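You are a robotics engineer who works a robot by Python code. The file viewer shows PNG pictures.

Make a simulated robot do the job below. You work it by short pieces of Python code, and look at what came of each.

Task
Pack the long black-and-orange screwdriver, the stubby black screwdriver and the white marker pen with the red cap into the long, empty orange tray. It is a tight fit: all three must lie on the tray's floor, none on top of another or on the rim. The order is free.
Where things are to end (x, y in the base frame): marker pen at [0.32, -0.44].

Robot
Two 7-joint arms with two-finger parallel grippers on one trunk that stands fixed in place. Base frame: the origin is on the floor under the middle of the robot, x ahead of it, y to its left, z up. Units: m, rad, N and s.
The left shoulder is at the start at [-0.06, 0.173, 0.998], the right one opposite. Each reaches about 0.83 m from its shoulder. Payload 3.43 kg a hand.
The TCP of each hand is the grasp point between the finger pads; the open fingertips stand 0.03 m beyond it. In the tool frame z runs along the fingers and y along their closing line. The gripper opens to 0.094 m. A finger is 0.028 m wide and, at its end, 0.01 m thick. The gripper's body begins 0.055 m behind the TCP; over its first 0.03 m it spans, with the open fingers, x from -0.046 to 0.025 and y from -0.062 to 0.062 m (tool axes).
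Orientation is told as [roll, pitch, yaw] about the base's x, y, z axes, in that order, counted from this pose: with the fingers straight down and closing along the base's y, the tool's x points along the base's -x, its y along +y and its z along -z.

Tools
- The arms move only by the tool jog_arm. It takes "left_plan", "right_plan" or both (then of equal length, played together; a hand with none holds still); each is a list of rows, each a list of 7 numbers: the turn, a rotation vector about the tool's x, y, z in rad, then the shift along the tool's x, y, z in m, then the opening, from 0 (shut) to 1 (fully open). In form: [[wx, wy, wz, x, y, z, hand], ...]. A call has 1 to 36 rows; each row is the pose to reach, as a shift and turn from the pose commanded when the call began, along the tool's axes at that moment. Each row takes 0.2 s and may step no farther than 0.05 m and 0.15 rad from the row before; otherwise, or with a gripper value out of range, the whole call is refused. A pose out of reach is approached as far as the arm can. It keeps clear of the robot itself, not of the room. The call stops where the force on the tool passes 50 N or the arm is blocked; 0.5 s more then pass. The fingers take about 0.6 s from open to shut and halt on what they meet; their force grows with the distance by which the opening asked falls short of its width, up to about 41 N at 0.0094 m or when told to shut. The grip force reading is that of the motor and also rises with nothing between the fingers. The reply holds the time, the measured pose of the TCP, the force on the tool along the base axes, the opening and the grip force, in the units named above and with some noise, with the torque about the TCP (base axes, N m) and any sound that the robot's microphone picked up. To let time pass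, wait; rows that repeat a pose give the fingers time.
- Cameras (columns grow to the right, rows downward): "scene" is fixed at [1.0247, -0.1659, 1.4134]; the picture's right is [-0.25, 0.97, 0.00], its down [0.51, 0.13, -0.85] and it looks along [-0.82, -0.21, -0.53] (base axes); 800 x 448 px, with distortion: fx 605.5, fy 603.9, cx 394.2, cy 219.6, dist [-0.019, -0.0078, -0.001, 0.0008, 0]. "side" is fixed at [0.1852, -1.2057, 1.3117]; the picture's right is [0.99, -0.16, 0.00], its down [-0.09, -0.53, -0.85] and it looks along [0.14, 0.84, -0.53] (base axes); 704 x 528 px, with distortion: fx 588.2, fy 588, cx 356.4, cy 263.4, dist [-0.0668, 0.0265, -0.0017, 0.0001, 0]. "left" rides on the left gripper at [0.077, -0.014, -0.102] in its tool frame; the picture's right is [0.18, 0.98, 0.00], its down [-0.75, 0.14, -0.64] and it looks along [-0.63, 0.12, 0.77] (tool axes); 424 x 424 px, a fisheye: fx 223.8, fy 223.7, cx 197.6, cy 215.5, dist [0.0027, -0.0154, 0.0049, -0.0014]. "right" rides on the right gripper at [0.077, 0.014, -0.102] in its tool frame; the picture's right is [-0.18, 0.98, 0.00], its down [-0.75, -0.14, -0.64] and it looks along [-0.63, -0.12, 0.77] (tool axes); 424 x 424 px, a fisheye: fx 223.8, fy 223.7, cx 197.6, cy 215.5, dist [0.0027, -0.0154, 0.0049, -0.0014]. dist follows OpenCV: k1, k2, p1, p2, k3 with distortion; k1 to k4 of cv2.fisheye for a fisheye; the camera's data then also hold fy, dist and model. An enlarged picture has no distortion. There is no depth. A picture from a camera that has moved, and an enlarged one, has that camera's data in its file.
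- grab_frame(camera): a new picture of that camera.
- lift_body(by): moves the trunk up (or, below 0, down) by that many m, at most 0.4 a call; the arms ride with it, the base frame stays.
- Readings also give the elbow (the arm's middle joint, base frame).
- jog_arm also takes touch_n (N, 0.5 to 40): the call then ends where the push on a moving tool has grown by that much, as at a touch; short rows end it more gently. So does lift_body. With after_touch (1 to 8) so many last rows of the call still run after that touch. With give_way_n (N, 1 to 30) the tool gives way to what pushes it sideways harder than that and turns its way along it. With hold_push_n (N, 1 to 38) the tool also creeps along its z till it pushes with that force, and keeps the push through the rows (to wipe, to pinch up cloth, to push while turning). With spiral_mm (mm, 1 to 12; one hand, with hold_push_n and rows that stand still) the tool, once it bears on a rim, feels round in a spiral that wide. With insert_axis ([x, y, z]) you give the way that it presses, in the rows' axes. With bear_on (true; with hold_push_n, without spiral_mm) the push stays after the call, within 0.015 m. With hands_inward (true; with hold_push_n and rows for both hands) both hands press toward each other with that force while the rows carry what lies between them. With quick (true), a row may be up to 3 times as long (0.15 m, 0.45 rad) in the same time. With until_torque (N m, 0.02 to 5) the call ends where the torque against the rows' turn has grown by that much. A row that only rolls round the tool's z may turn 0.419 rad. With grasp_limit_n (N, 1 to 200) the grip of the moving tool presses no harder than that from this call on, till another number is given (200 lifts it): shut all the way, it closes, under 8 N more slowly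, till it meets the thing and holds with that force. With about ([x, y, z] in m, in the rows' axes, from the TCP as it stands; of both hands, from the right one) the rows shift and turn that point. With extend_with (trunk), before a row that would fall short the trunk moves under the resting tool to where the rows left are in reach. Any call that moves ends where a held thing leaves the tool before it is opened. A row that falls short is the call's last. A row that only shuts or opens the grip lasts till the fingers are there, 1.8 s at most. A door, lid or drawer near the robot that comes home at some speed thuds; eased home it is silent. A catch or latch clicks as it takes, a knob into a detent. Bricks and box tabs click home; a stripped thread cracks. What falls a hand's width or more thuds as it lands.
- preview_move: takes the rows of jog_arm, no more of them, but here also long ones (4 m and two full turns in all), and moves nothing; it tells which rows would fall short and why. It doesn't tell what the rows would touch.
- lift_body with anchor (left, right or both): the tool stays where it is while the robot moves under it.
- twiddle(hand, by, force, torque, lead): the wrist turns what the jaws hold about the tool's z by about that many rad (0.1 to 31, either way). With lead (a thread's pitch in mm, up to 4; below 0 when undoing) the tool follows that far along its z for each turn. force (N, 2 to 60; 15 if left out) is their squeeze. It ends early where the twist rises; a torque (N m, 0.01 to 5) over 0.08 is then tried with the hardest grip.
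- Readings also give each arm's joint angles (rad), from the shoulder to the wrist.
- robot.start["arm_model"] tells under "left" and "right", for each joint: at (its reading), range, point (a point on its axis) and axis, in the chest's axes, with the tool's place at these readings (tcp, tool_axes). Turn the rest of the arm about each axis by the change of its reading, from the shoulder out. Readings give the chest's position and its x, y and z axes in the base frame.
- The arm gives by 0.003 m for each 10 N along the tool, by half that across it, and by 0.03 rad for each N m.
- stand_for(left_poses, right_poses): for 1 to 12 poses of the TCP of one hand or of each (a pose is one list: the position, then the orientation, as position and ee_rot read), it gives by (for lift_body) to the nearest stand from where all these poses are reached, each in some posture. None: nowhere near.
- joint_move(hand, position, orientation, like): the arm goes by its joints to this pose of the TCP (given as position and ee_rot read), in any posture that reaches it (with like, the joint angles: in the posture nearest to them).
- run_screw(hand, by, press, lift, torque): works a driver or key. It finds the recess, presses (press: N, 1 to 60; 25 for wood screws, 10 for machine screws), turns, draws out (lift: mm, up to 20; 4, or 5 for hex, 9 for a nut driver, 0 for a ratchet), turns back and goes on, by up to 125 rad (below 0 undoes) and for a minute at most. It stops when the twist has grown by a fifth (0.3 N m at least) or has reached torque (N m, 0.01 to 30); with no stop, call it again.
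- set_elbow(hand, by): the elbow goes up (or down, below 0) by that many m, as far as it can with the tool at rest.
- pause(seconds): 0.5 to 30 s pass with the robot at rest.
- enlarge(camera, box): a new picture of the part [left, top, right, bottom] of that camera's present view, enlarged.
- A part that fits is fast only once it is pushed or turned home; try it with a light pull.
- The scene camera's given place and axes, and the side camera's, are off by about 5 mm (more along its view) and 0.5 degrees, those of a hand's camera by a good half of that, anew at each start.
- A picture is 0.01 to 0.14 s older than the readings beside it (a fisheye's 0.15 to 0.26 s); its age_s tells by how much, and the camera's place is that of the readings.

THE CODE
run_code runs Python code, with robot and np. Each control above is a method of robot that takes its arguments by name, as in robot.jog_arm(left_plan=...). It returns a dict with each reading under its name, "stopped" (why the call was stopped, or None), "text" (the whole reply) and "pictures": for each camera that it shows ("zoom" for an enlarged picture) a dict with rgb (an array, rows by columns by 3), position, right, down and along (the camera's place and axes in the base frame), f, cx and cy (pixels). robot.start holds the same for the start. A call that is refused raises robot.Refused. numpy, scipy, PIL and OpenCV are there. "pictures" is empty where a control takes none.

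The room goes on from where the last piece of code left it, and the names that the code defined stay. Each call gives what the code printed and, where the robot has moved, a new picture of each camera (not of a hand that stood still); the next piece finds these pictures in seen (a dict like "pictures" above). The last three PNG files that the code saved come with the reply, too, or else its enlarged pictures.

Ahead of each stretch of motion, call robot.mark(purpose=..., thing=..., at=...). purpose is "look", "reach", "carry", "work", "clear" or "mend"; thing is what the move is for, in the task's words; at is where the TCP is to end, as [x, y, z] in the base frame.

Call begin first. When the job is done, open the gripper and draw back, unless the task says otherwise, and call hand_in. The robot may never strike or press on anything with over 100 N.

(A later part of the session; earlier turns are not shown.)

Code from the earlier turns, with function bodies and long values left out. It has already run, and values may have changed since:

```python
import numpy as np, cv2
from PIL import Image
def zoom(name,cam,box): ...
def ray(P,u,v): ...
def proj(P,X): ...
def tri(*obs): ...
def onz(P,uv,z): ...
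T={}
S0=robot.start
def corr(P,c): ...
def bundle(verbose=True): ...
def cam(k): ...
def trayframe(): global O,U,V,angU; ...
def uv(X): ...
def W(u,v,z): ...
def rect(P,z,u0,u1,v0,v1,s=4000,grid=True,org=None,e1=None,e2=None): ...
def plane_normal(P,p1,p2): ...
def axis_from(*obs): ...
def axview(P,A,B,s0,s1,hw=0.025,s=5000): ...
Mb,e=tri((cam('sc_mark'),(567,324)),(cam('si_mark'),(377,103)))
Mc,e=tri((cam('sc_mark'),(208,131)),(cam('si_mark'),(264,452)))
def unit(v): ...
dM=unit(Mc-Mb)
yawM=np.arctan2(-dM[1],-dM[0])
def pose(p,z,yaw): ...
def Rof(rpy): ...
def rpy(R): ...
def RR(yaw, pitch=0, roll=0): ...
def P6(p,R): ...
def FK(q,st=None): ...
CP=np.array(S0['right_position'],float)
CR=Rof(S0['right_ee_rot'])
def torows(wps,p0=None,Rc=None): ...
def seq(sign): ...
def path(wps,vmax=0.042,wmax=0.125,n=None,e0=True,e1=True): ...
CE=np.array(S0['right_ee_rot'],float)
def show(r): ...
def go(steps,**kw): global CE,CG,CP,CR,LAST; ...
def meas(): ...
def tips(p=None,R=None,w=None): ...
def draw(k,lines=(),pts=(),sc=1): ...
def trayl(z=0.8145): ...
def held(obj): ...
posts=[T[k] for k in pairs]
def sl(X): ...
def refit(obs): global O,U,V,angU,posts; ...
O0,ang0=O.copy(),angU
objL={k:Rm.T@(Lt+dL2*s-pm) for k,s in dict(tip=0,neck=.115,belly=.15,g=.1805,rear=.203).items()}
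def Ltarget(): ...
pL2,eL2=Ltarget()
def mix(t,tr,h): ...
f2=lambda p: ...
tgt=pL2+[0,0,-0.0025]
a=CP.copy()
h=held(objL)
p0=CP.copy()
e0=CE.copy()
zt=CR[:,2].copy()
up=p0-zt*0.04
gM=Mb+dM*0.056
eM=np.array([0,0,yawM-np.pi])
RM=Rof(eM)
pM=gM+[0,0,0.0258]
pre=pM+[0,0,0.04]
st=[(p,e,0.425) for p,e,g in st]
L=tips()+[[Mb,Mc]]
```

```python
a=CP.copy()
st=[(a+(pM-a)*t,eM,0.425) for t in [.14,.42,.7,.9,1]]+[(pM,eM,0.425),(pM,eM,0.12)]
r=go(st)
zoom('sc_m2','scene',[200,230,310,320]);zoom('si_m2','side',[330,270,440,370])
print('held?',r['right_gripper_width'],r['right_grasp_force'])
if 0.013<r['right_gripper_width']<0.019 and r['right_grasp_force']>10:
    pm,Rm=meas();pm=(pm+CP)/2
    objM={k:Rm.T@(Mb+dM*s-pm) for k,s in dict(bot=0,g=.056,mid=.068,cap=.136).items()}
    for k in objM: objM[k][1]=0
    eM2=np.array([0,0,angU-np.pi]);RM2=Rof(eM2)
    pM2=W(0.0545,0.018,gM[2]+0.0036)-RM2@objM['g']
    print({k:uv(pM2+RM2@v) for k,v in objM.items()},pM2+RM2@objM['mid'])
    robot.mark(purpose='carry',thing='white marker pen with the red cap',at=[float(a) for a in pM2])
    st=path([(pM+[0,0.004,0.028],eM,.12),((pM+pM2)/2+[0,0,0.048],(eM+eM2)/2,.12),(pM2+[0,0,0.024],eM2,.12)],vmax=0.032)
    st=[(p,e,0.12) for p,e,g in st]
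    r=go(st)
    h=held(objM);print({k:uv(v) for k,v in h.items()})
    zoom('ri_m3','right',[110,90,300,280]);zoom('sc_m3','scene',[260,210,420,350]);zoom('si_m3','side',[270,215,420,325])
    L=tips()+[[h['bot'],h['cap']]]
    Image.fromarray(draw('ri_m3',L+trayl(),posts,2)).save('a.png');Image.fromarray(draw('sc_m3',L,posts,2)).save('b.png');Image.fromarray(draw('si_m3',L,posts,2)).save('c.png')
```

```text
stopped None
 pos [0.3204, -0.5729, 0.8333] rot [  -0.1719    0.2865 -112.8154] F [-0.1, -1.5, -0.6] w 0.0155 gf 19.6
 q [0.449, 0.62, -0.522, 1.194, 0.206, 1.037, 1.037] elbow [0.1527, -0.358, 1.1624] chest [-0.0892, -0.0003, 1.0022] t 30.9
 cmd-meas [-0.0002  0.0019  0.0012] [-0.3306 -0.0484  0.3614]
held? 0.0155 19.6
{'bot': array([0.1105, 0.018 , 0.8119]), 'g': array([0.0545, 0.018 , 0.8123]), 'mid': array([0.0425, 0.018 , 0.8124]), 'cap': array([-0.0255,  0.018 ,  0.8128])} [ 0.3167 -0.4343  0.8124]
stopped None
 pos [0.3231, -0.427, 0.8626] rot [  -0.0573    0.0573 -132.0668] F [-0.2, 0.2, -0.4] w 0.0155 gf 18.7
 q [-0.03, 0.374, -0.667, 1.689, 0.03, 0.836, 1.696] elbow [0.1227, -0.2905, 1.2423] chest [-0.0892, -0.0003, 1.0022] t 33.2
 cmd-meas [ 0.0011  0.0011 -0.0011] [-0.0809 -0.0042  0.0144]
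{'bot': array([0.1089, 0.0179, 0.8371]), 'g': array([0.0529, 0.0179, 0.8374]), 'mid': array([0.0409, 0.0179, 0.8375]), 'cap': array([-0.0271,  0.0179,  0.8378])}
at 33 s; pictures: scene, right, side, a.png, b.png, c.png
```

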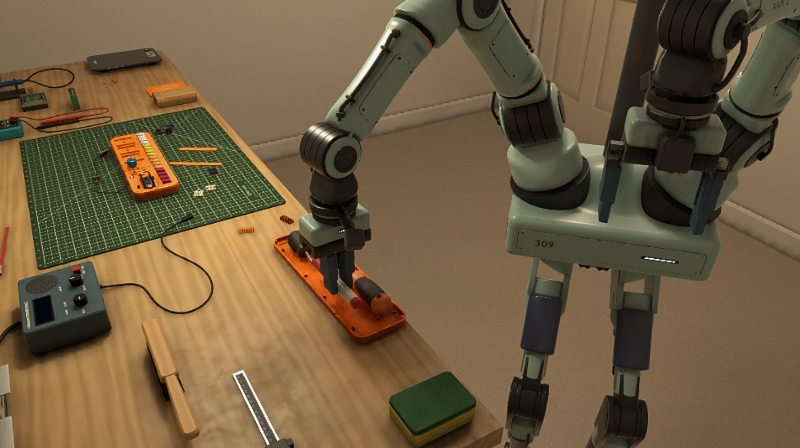

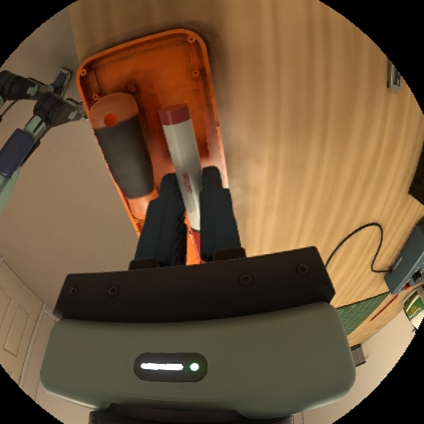

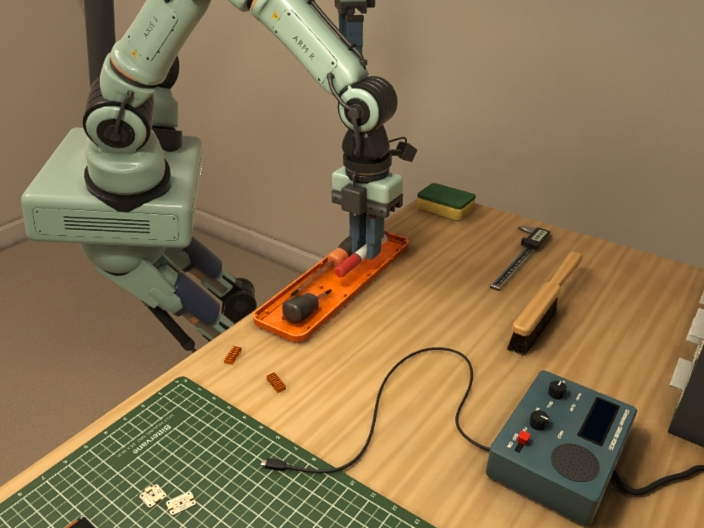

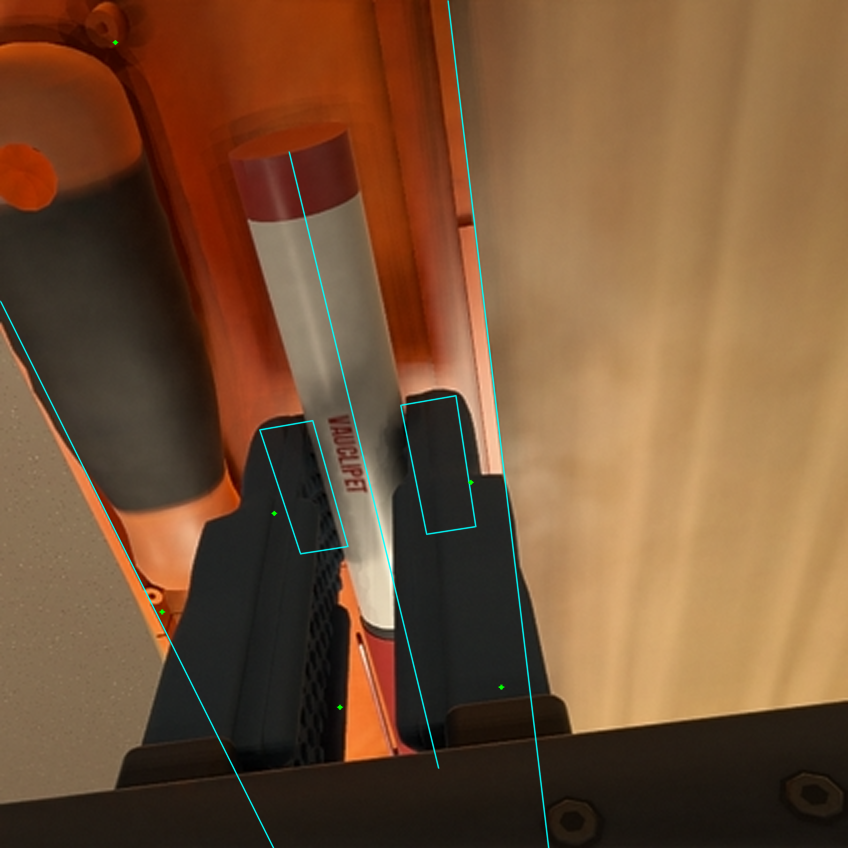

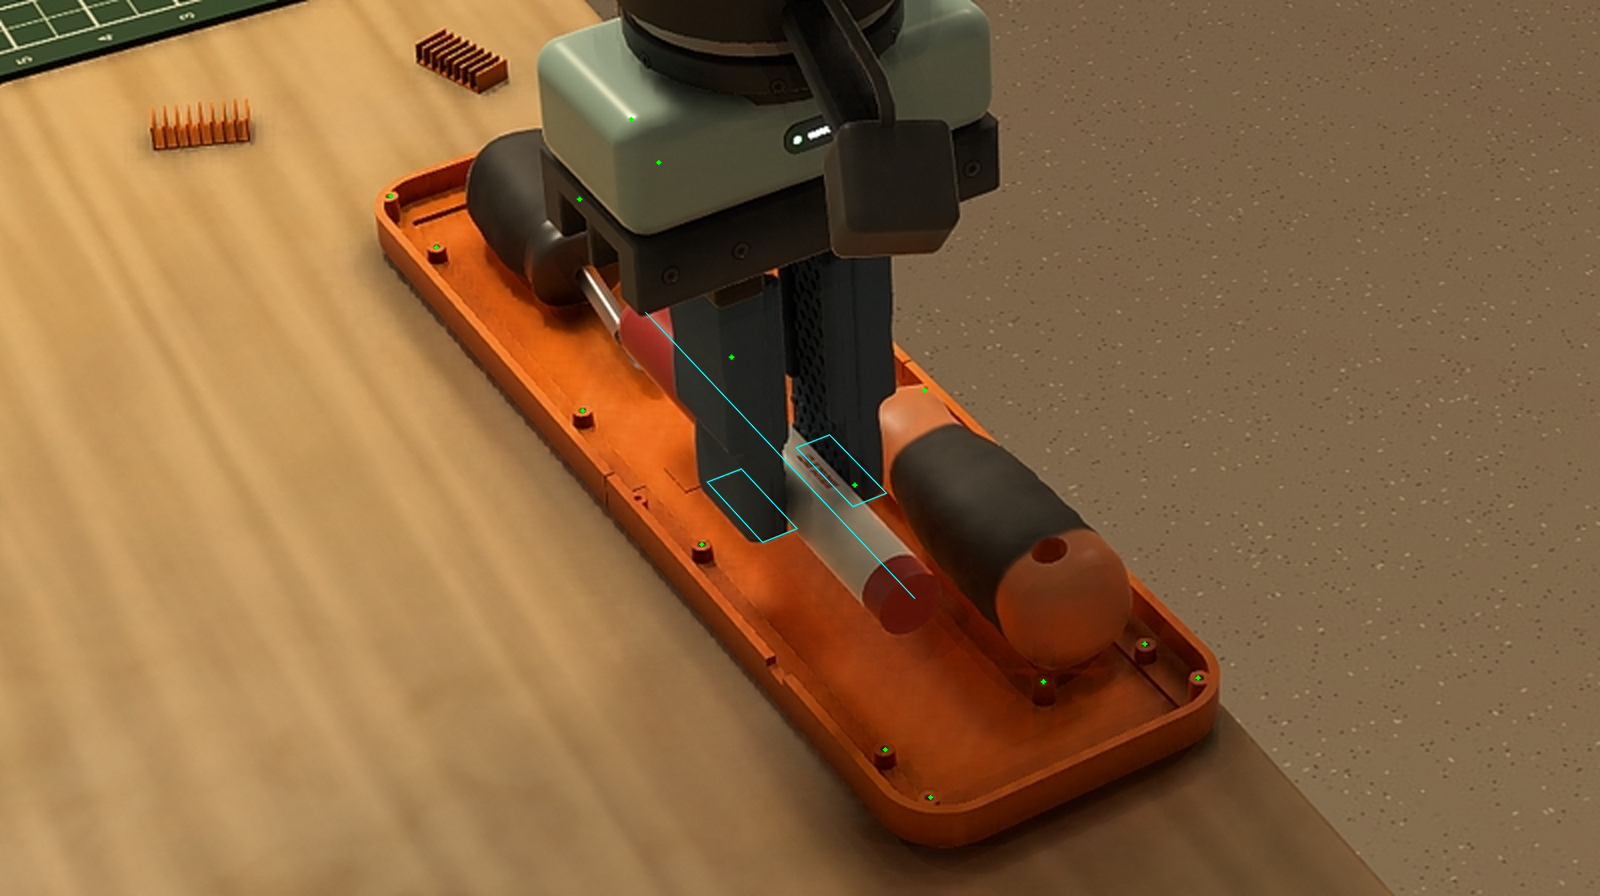

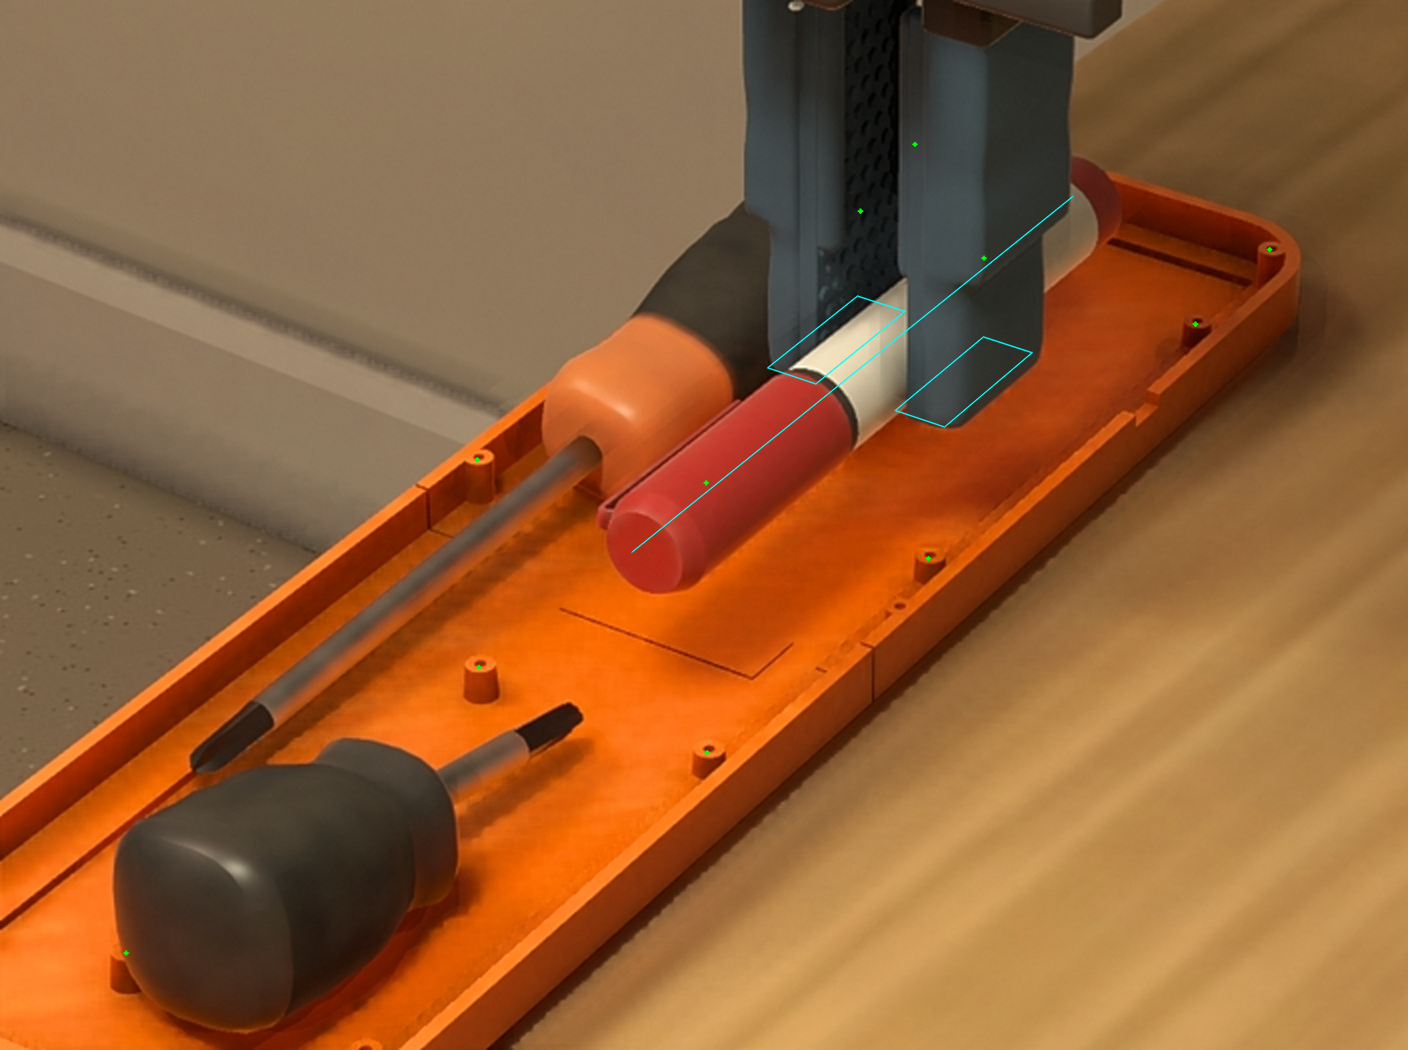

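```python
k1=uv(onz(cam('sc_m3'),f2((902,595)),h['bot'][2]));k2=uv(onz(cam('si_m3'),f2((645,550)),h['cap'][2]));print(k1,k2)
dv=0.018-(k1[1]+k2[1])/2;print(dv)
tgt=pM2+V*dv+U*0.001+[0,0,-0.0025]
a=CP.copy()
st=[]
for t,s in [(.16,.5),(.34,1),(.52,1),(.66,1),(.77,1),(.86,1),(.92,1),(.96,1),(1,1)]:
    p=a+(tgt-a)*s;p[2]=a[2]+(tgt[2]-a[2])*t;st.append((p,eM2,0.12))
r=go(st,touch_n=3)
print('expected z',pM2[2]);h=held(objM);print({k:uv(v) for k,v in h.items()})
zoom('ri_m4','right',[90,70,300,280]);zoom('sc_m4','scene',[280,235,420,350]);zoom('si_m4','side',[290,215,420,315])
Image.fromarray(draw('ri_m4',[],[],2)).save('a.png');Image.fromarray(draw('sc_m4',[],posts,2)).save('b.png');Image.fromarray(draw('si_m4',[],posts,2)).save('c.png')
```

```text
[0.1064 0.0198 0.8371] [-0.0255  0.0194  0.8378]
-0.001558238980567856
stopped stopped in row 9 (right hand): the force on the tool changed by as much as was asked; the commanded pose now lies on the row's line, as far along as the tool got
 pos [0.3231, -0.4241, 0.8384] rot [  -0.0573    0.0573 -132.0668] F [0.8, 0.5, 0.1] w 0.0155 gf 18.6
 q [-0.002, 0.415, -0.651, 1.71, 0.059, 0.777, 1.676] elbow [0.1329, -0.2892, 1.2338] chest [-0.0892, -0.0003, 1.0022] t 35.4
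 cmd-meas [0. 0. 0.] [0. 0. 0.]
expected z 0.8375042723404222
{'bot': array([0.1111, 0.016 , 0.8129]), 'g': array([0.0551, 0.0159, 0.8132]), 'mid': array([0.0431, 0.0159, 0.8133]), 'cap': array([-0.0249,  0.0159,  0.8136])}
at 35 s; pictures: scene, right, side, a.png, b.png, c.png
```

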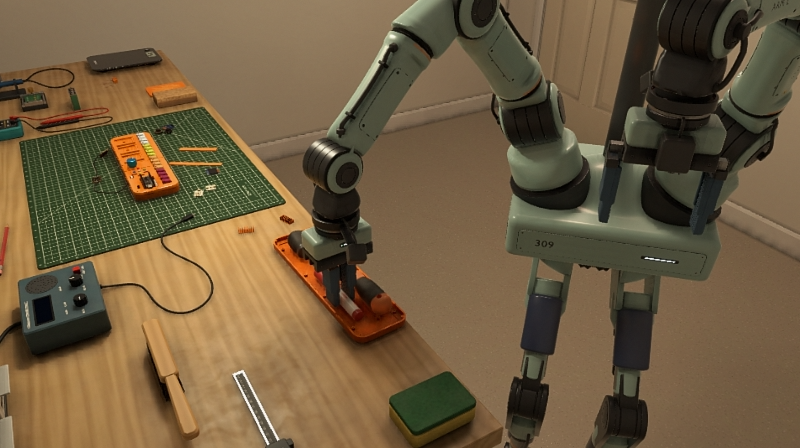

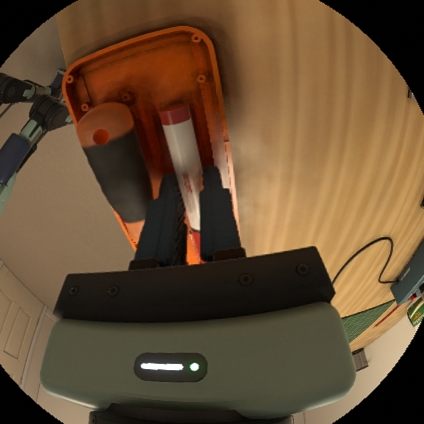

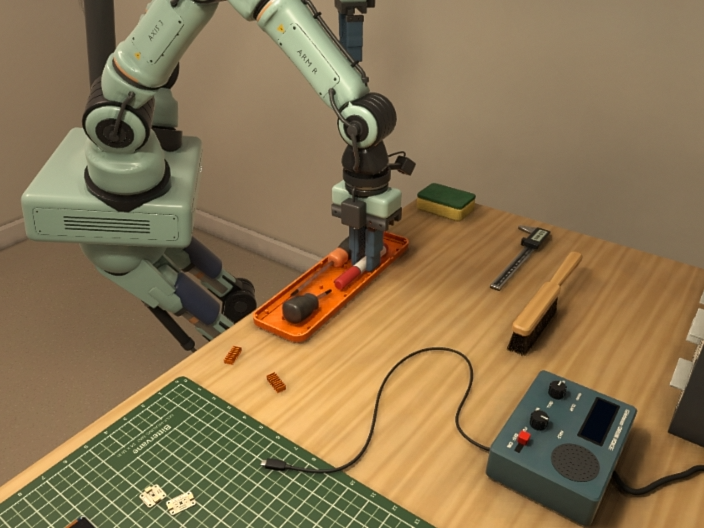

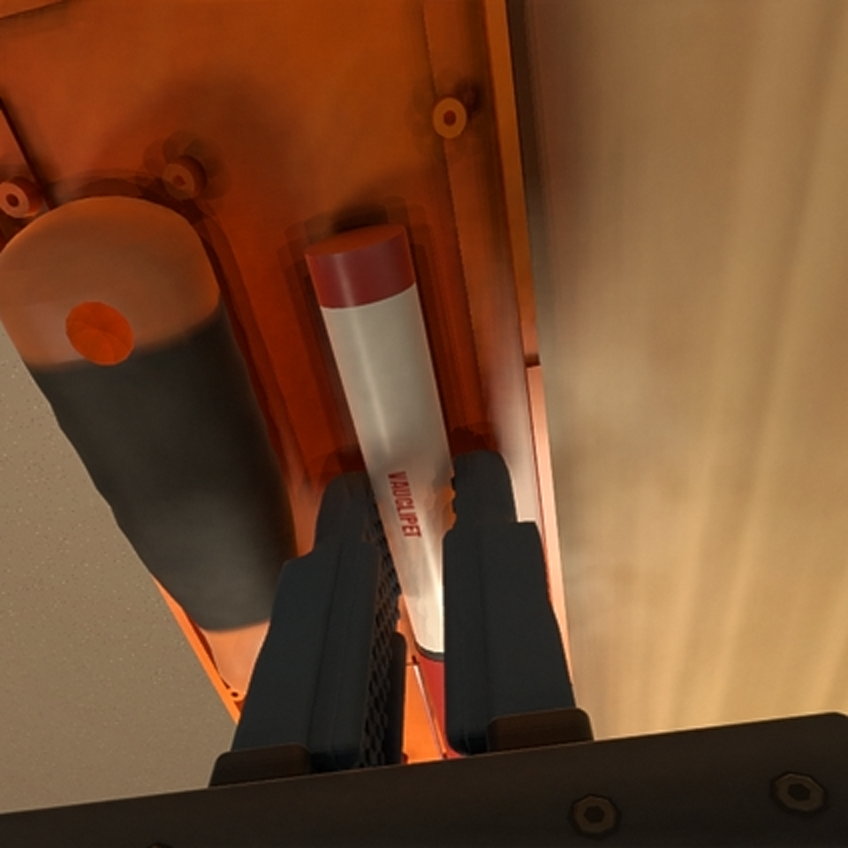

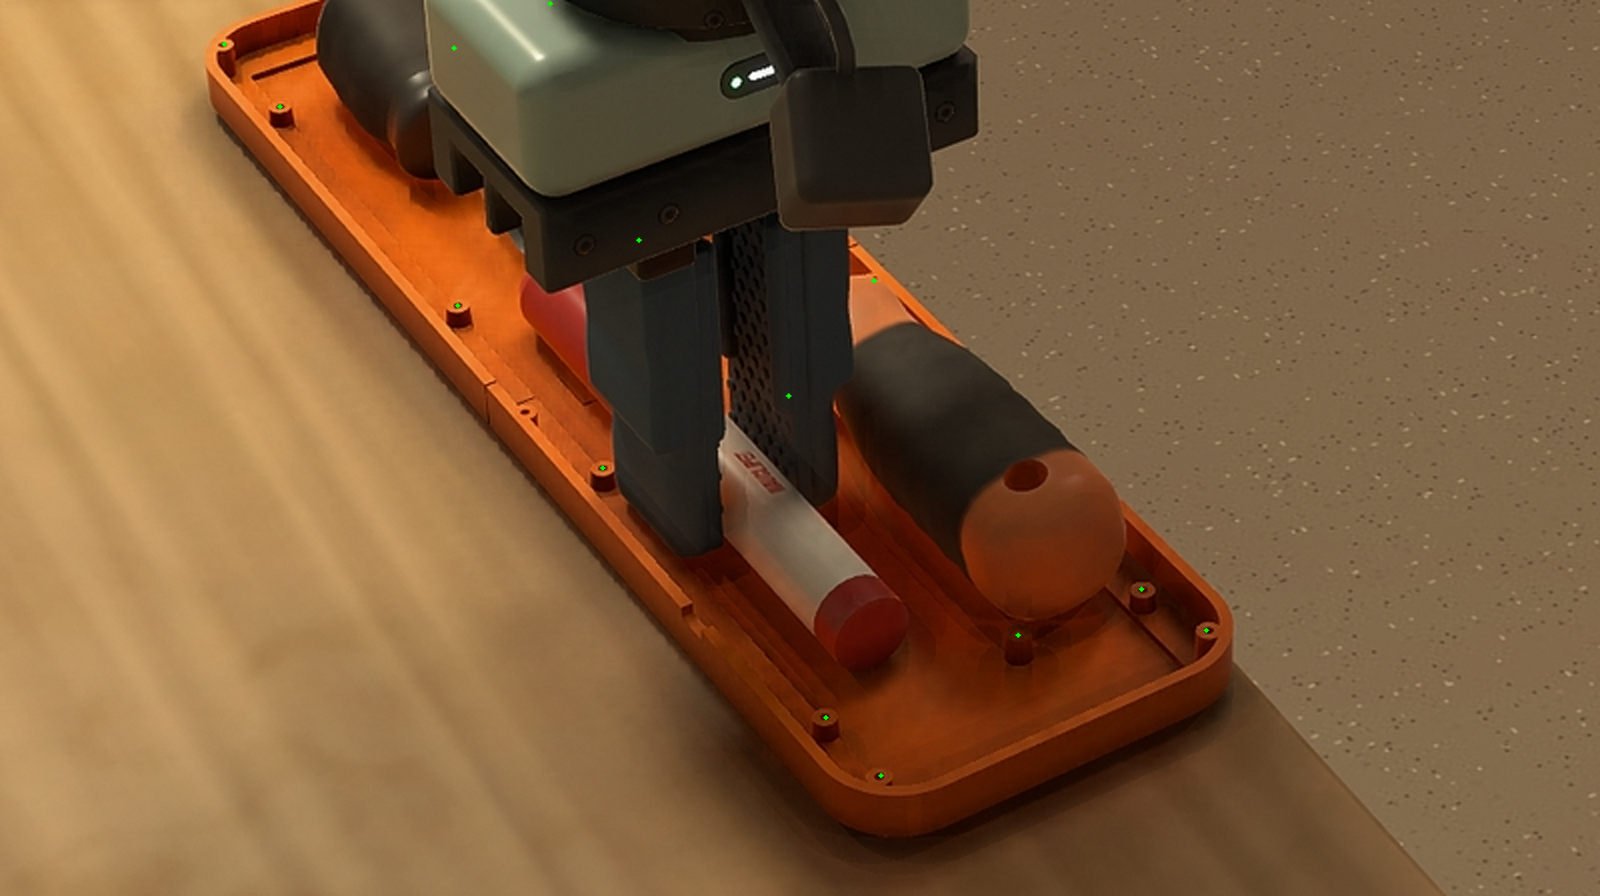

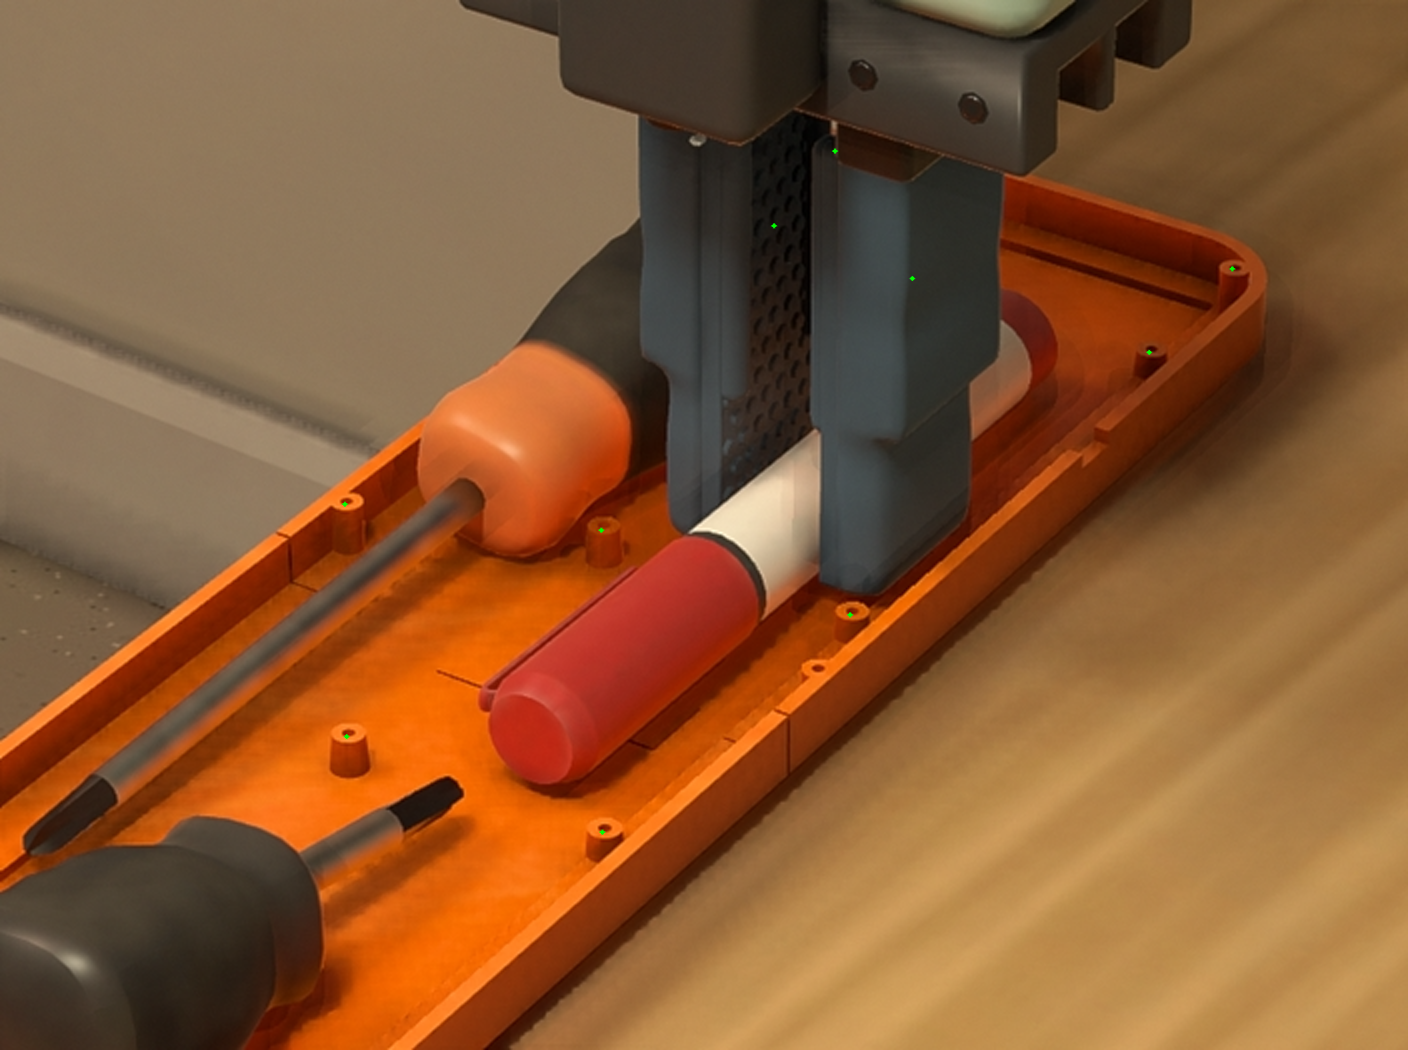

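```python
p0=CP.copy();e0=CE.copy()
end=p0+np.array([-0.02,0.0,0.17])
robot.mark(purpose='clear',thing='white marker pen with the red cap',at=[float(a) for a in end])
st=[(p0+[0,0,d],e0,0.225) for d in [0,.002,.01,.026,.05,.082]]
st+=[(p0+[-.006,0,.116],e0,0.225),(p0+[-.013,0,.144],e0,1.0),(p0+[-.018,0,.163],e0,1.0),(end,e0,1.0)]
r=go(st)
zoom('ri_f','right',[110,60,300,280]);zoom('sc_f','scene',[260,210,420,350]);zoom('si_f','side',[245,220,420,350])
Image.fromarray(draw('ri_f',[],[],2)).save('a.png');Image.fromarray(draw('sc_f',[],posts,2)).save('b.png');Image.fromarray(draw('si_f',[],posts,2)).save('c.png')
```

```text
stopped None
 pos [0.3045, -0.4267, 1.0075] rot [  -0.3438    0.3438 -131.9522] F [0.0, 0.2, -0.2] w 0.0939 gf 0.0
 q [-0.216, 0.099, -0.702, 1.55, -0.178, 1.227, 1.84] elbow [0.0476, -0.2908, 1.2806] chest [-0.0891, -0.0003, 1.0022] t 38.0
 cmd-meas [-0.0014  0.0026  0.0009] [-0.4046 -0.0211 -0.1156]
at 38 s; pictures: scene, right, side, a.png, b.png, c.png
```

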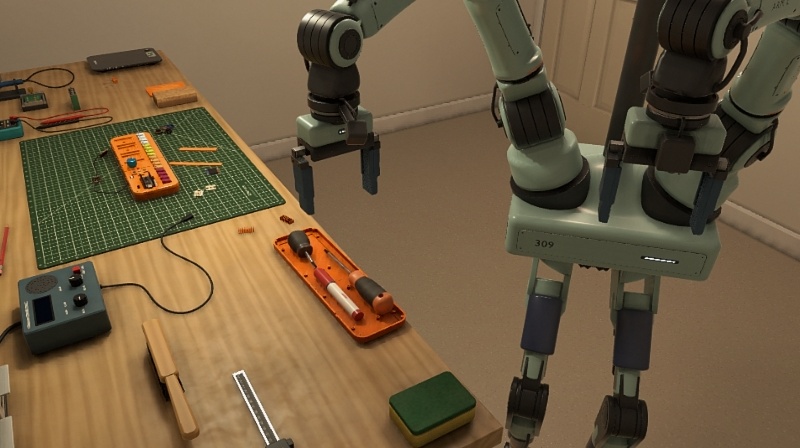

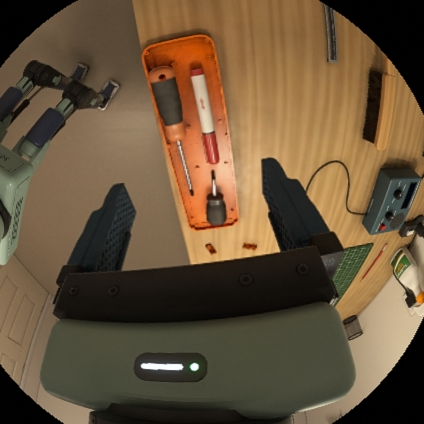

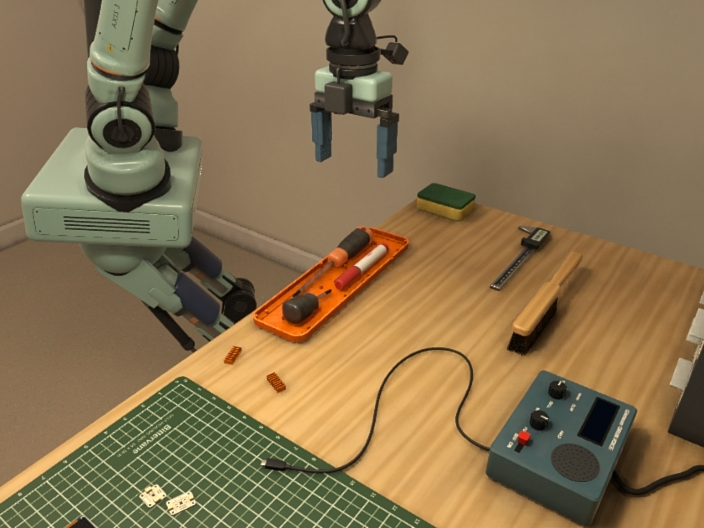

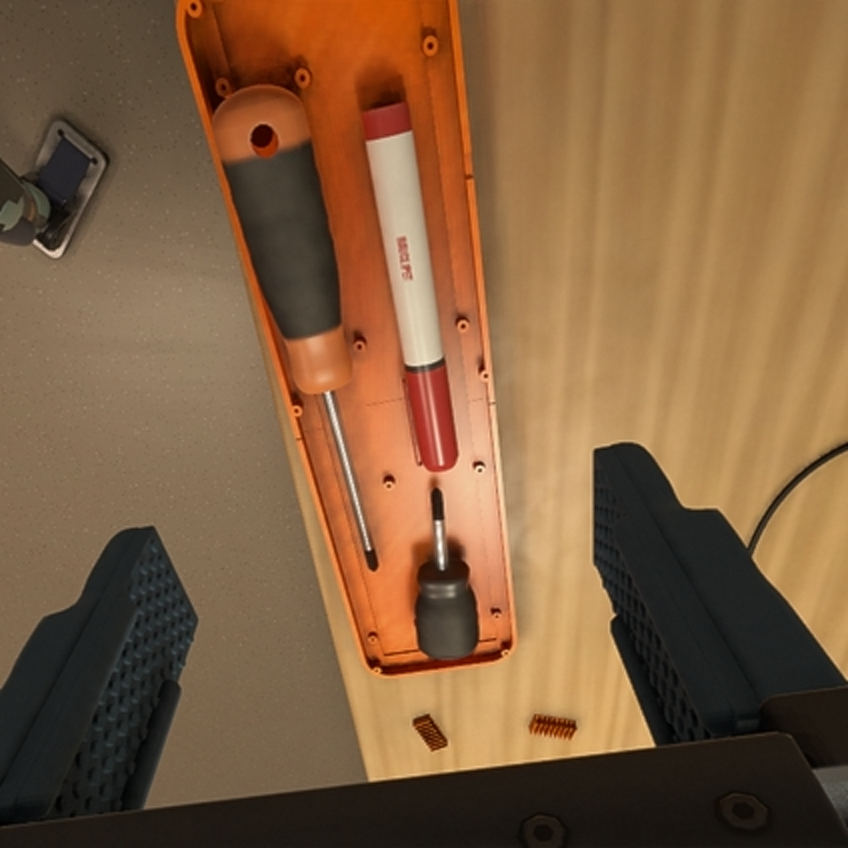

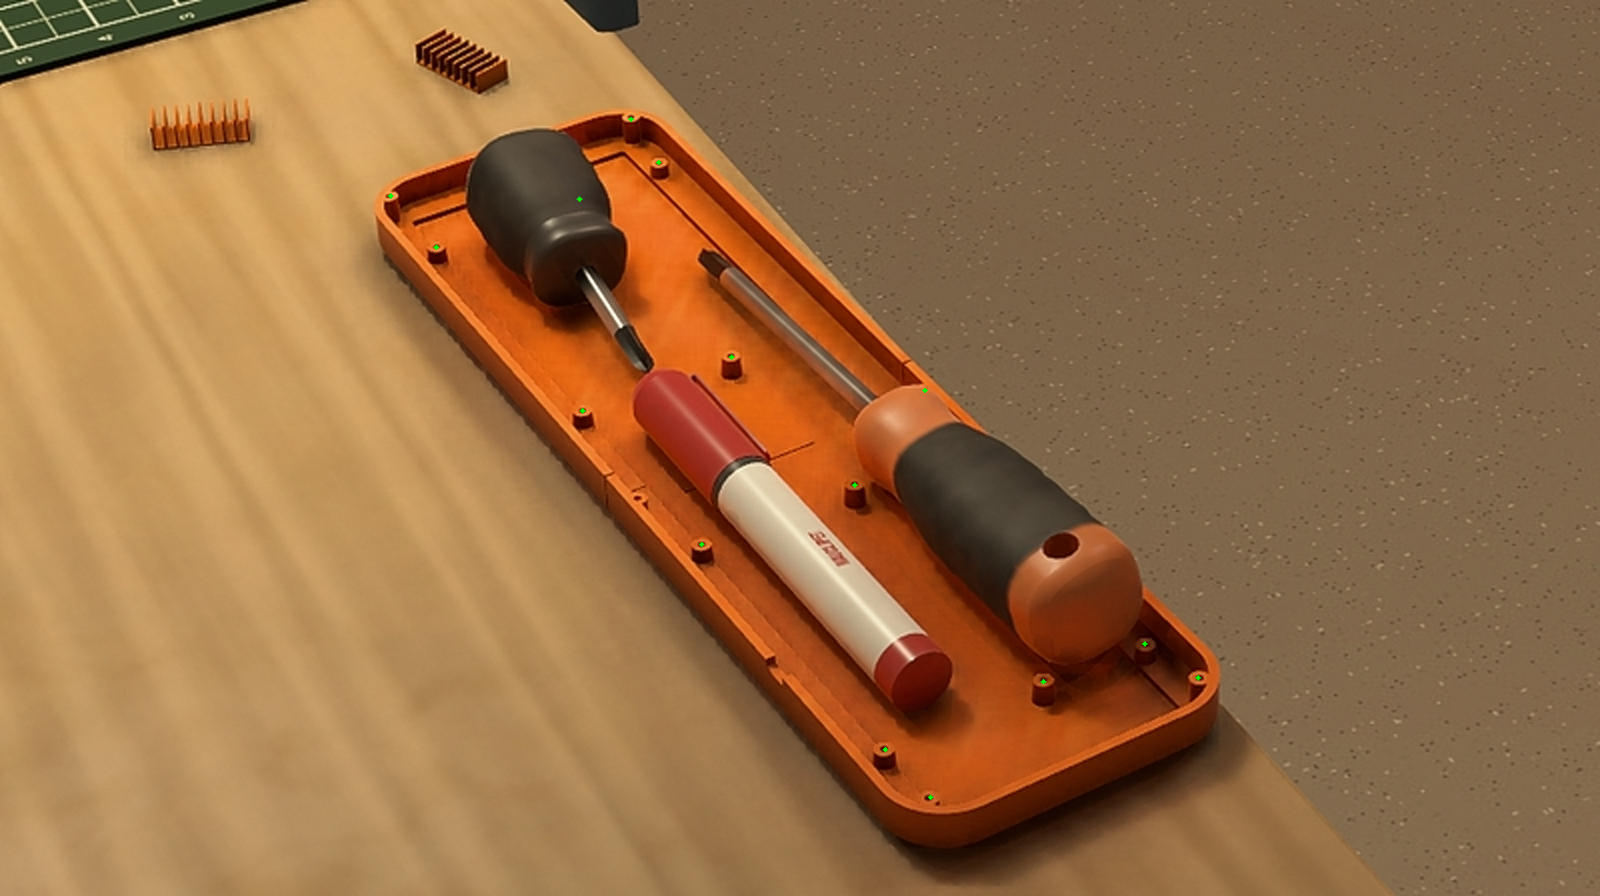

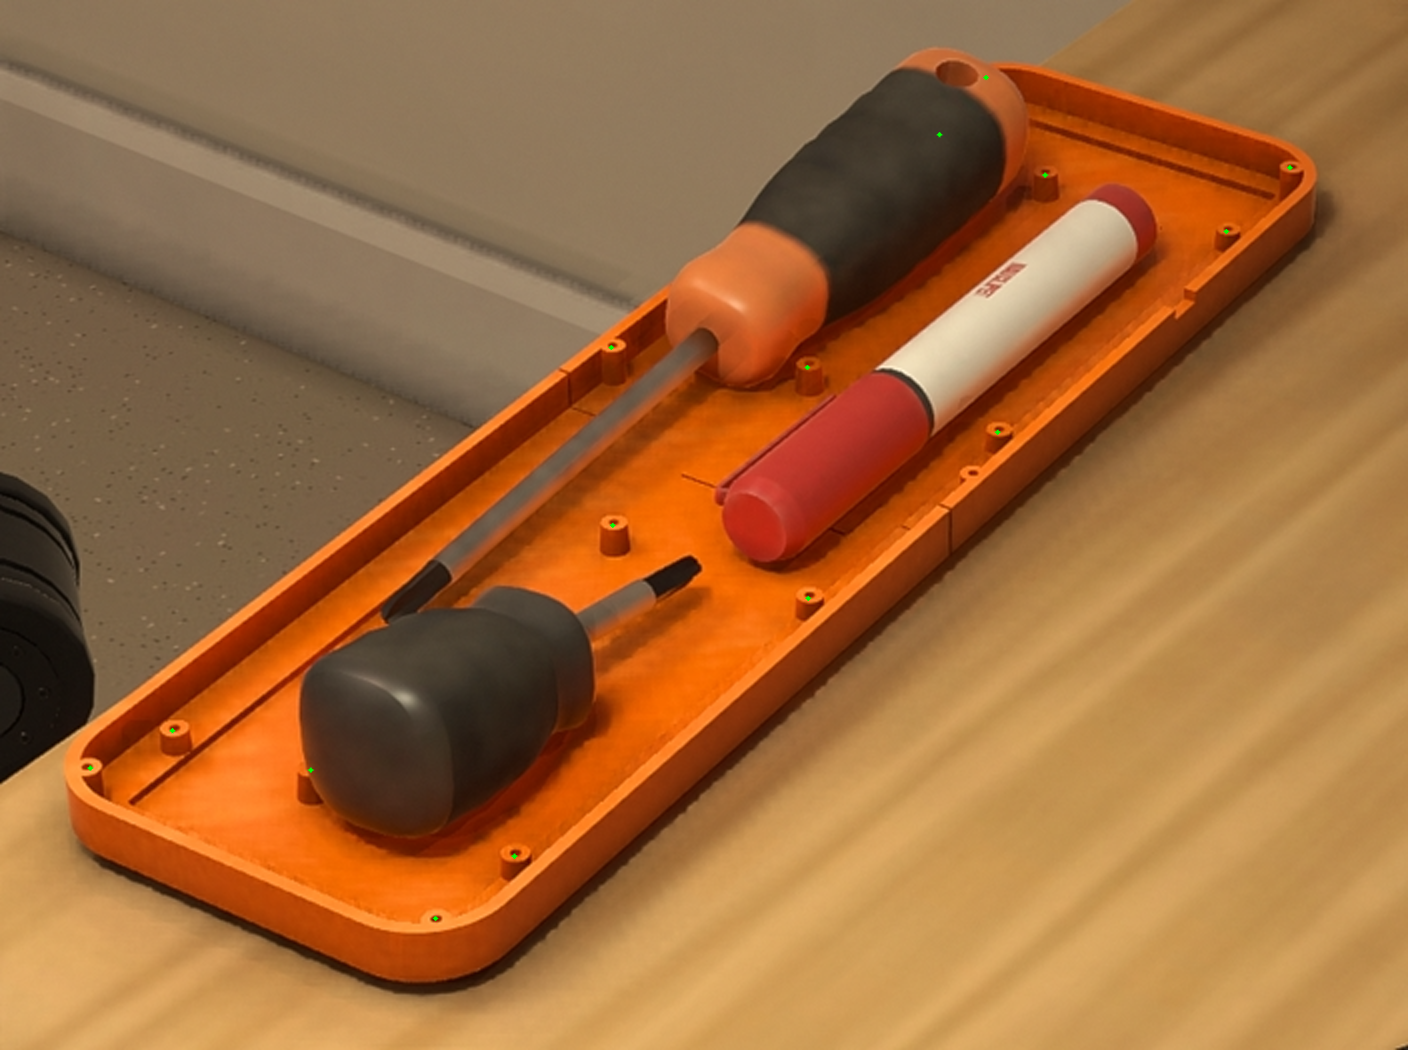

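```python
def t2(a,b): return tri((cam('sc_f'),f2(a)),(cam('si_f'),f2(b)))[0]
for n,a,b,ref in [('long hole',(1060,545),(957,73),T['lhole']),('long tip',(702,255),(385,617),T['ltip']),('stubby tip',(650,370),(699,564),T['stip']),('marker text',(828,548),(1001,280),T['mtext'])]:
    X=t2(a,b);print(n,uv(X),'higher than on the bench by %.4f'%(X[2]-ref[2]))
b=onz(cam('sc_f'),f2((922,681)),0.8125);c=onz(cam('si_f'),f2((754,522)),0.8125)
print('marker ends',uv(b),uv(c),'middle',(b+c)/2,'off by',np.linalg.norm(((b+c)/2)[:2]-[.32,-.44]))
print('tray moved',O-O0,np.degrees(angU-ang0))
for k in ['scene','side']:
    d=np.abs(seen[k]['rgb'].astype(int)-S0['pictures'][k]['rgb'].astype(int)).max(2).clip(0,85).astype(np.uint8)*3
    Image.fromarray(d).save('d_'+k+'.png')
```

```text
long hole [ 0.11   -0.0219  0.836 ] higher than on the bench by 0.0046
long tip [-0.0794 -0.0253  0.8095] higher than on the bench by 0.0044
stubby tip [-0.0364  0.0136  0.8114] higher than on the bench by 0.0035
marker text [0.0649 0.0167 0.8216] higher than on the bench by 0.0045
marker ends [0.1104 0.0174 0.8125] [-0.021   0.0156  0.8125] middle [ 0.3171 -0.4316  0.8125] off by 0.008862756576178578
tray moved [ 0.0003 -0.0019  0.    ] 1.2489812848381328
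at 38 s; pictures: d_scene.png, d_side.png
```

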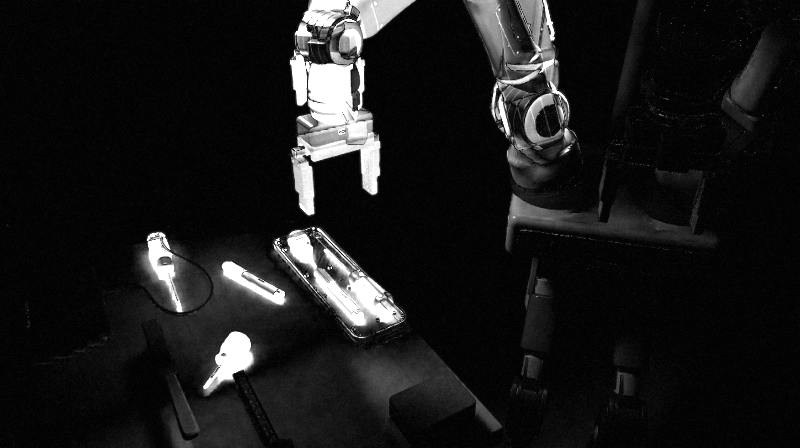

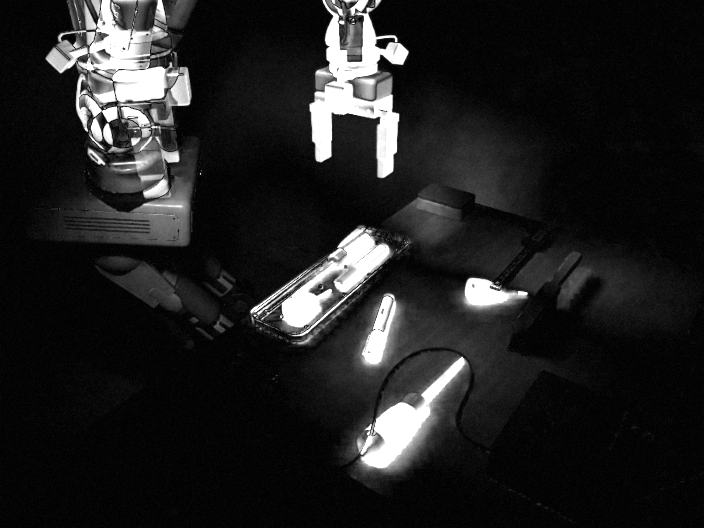

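Request:
hand_in()

```text
Handed in.
```

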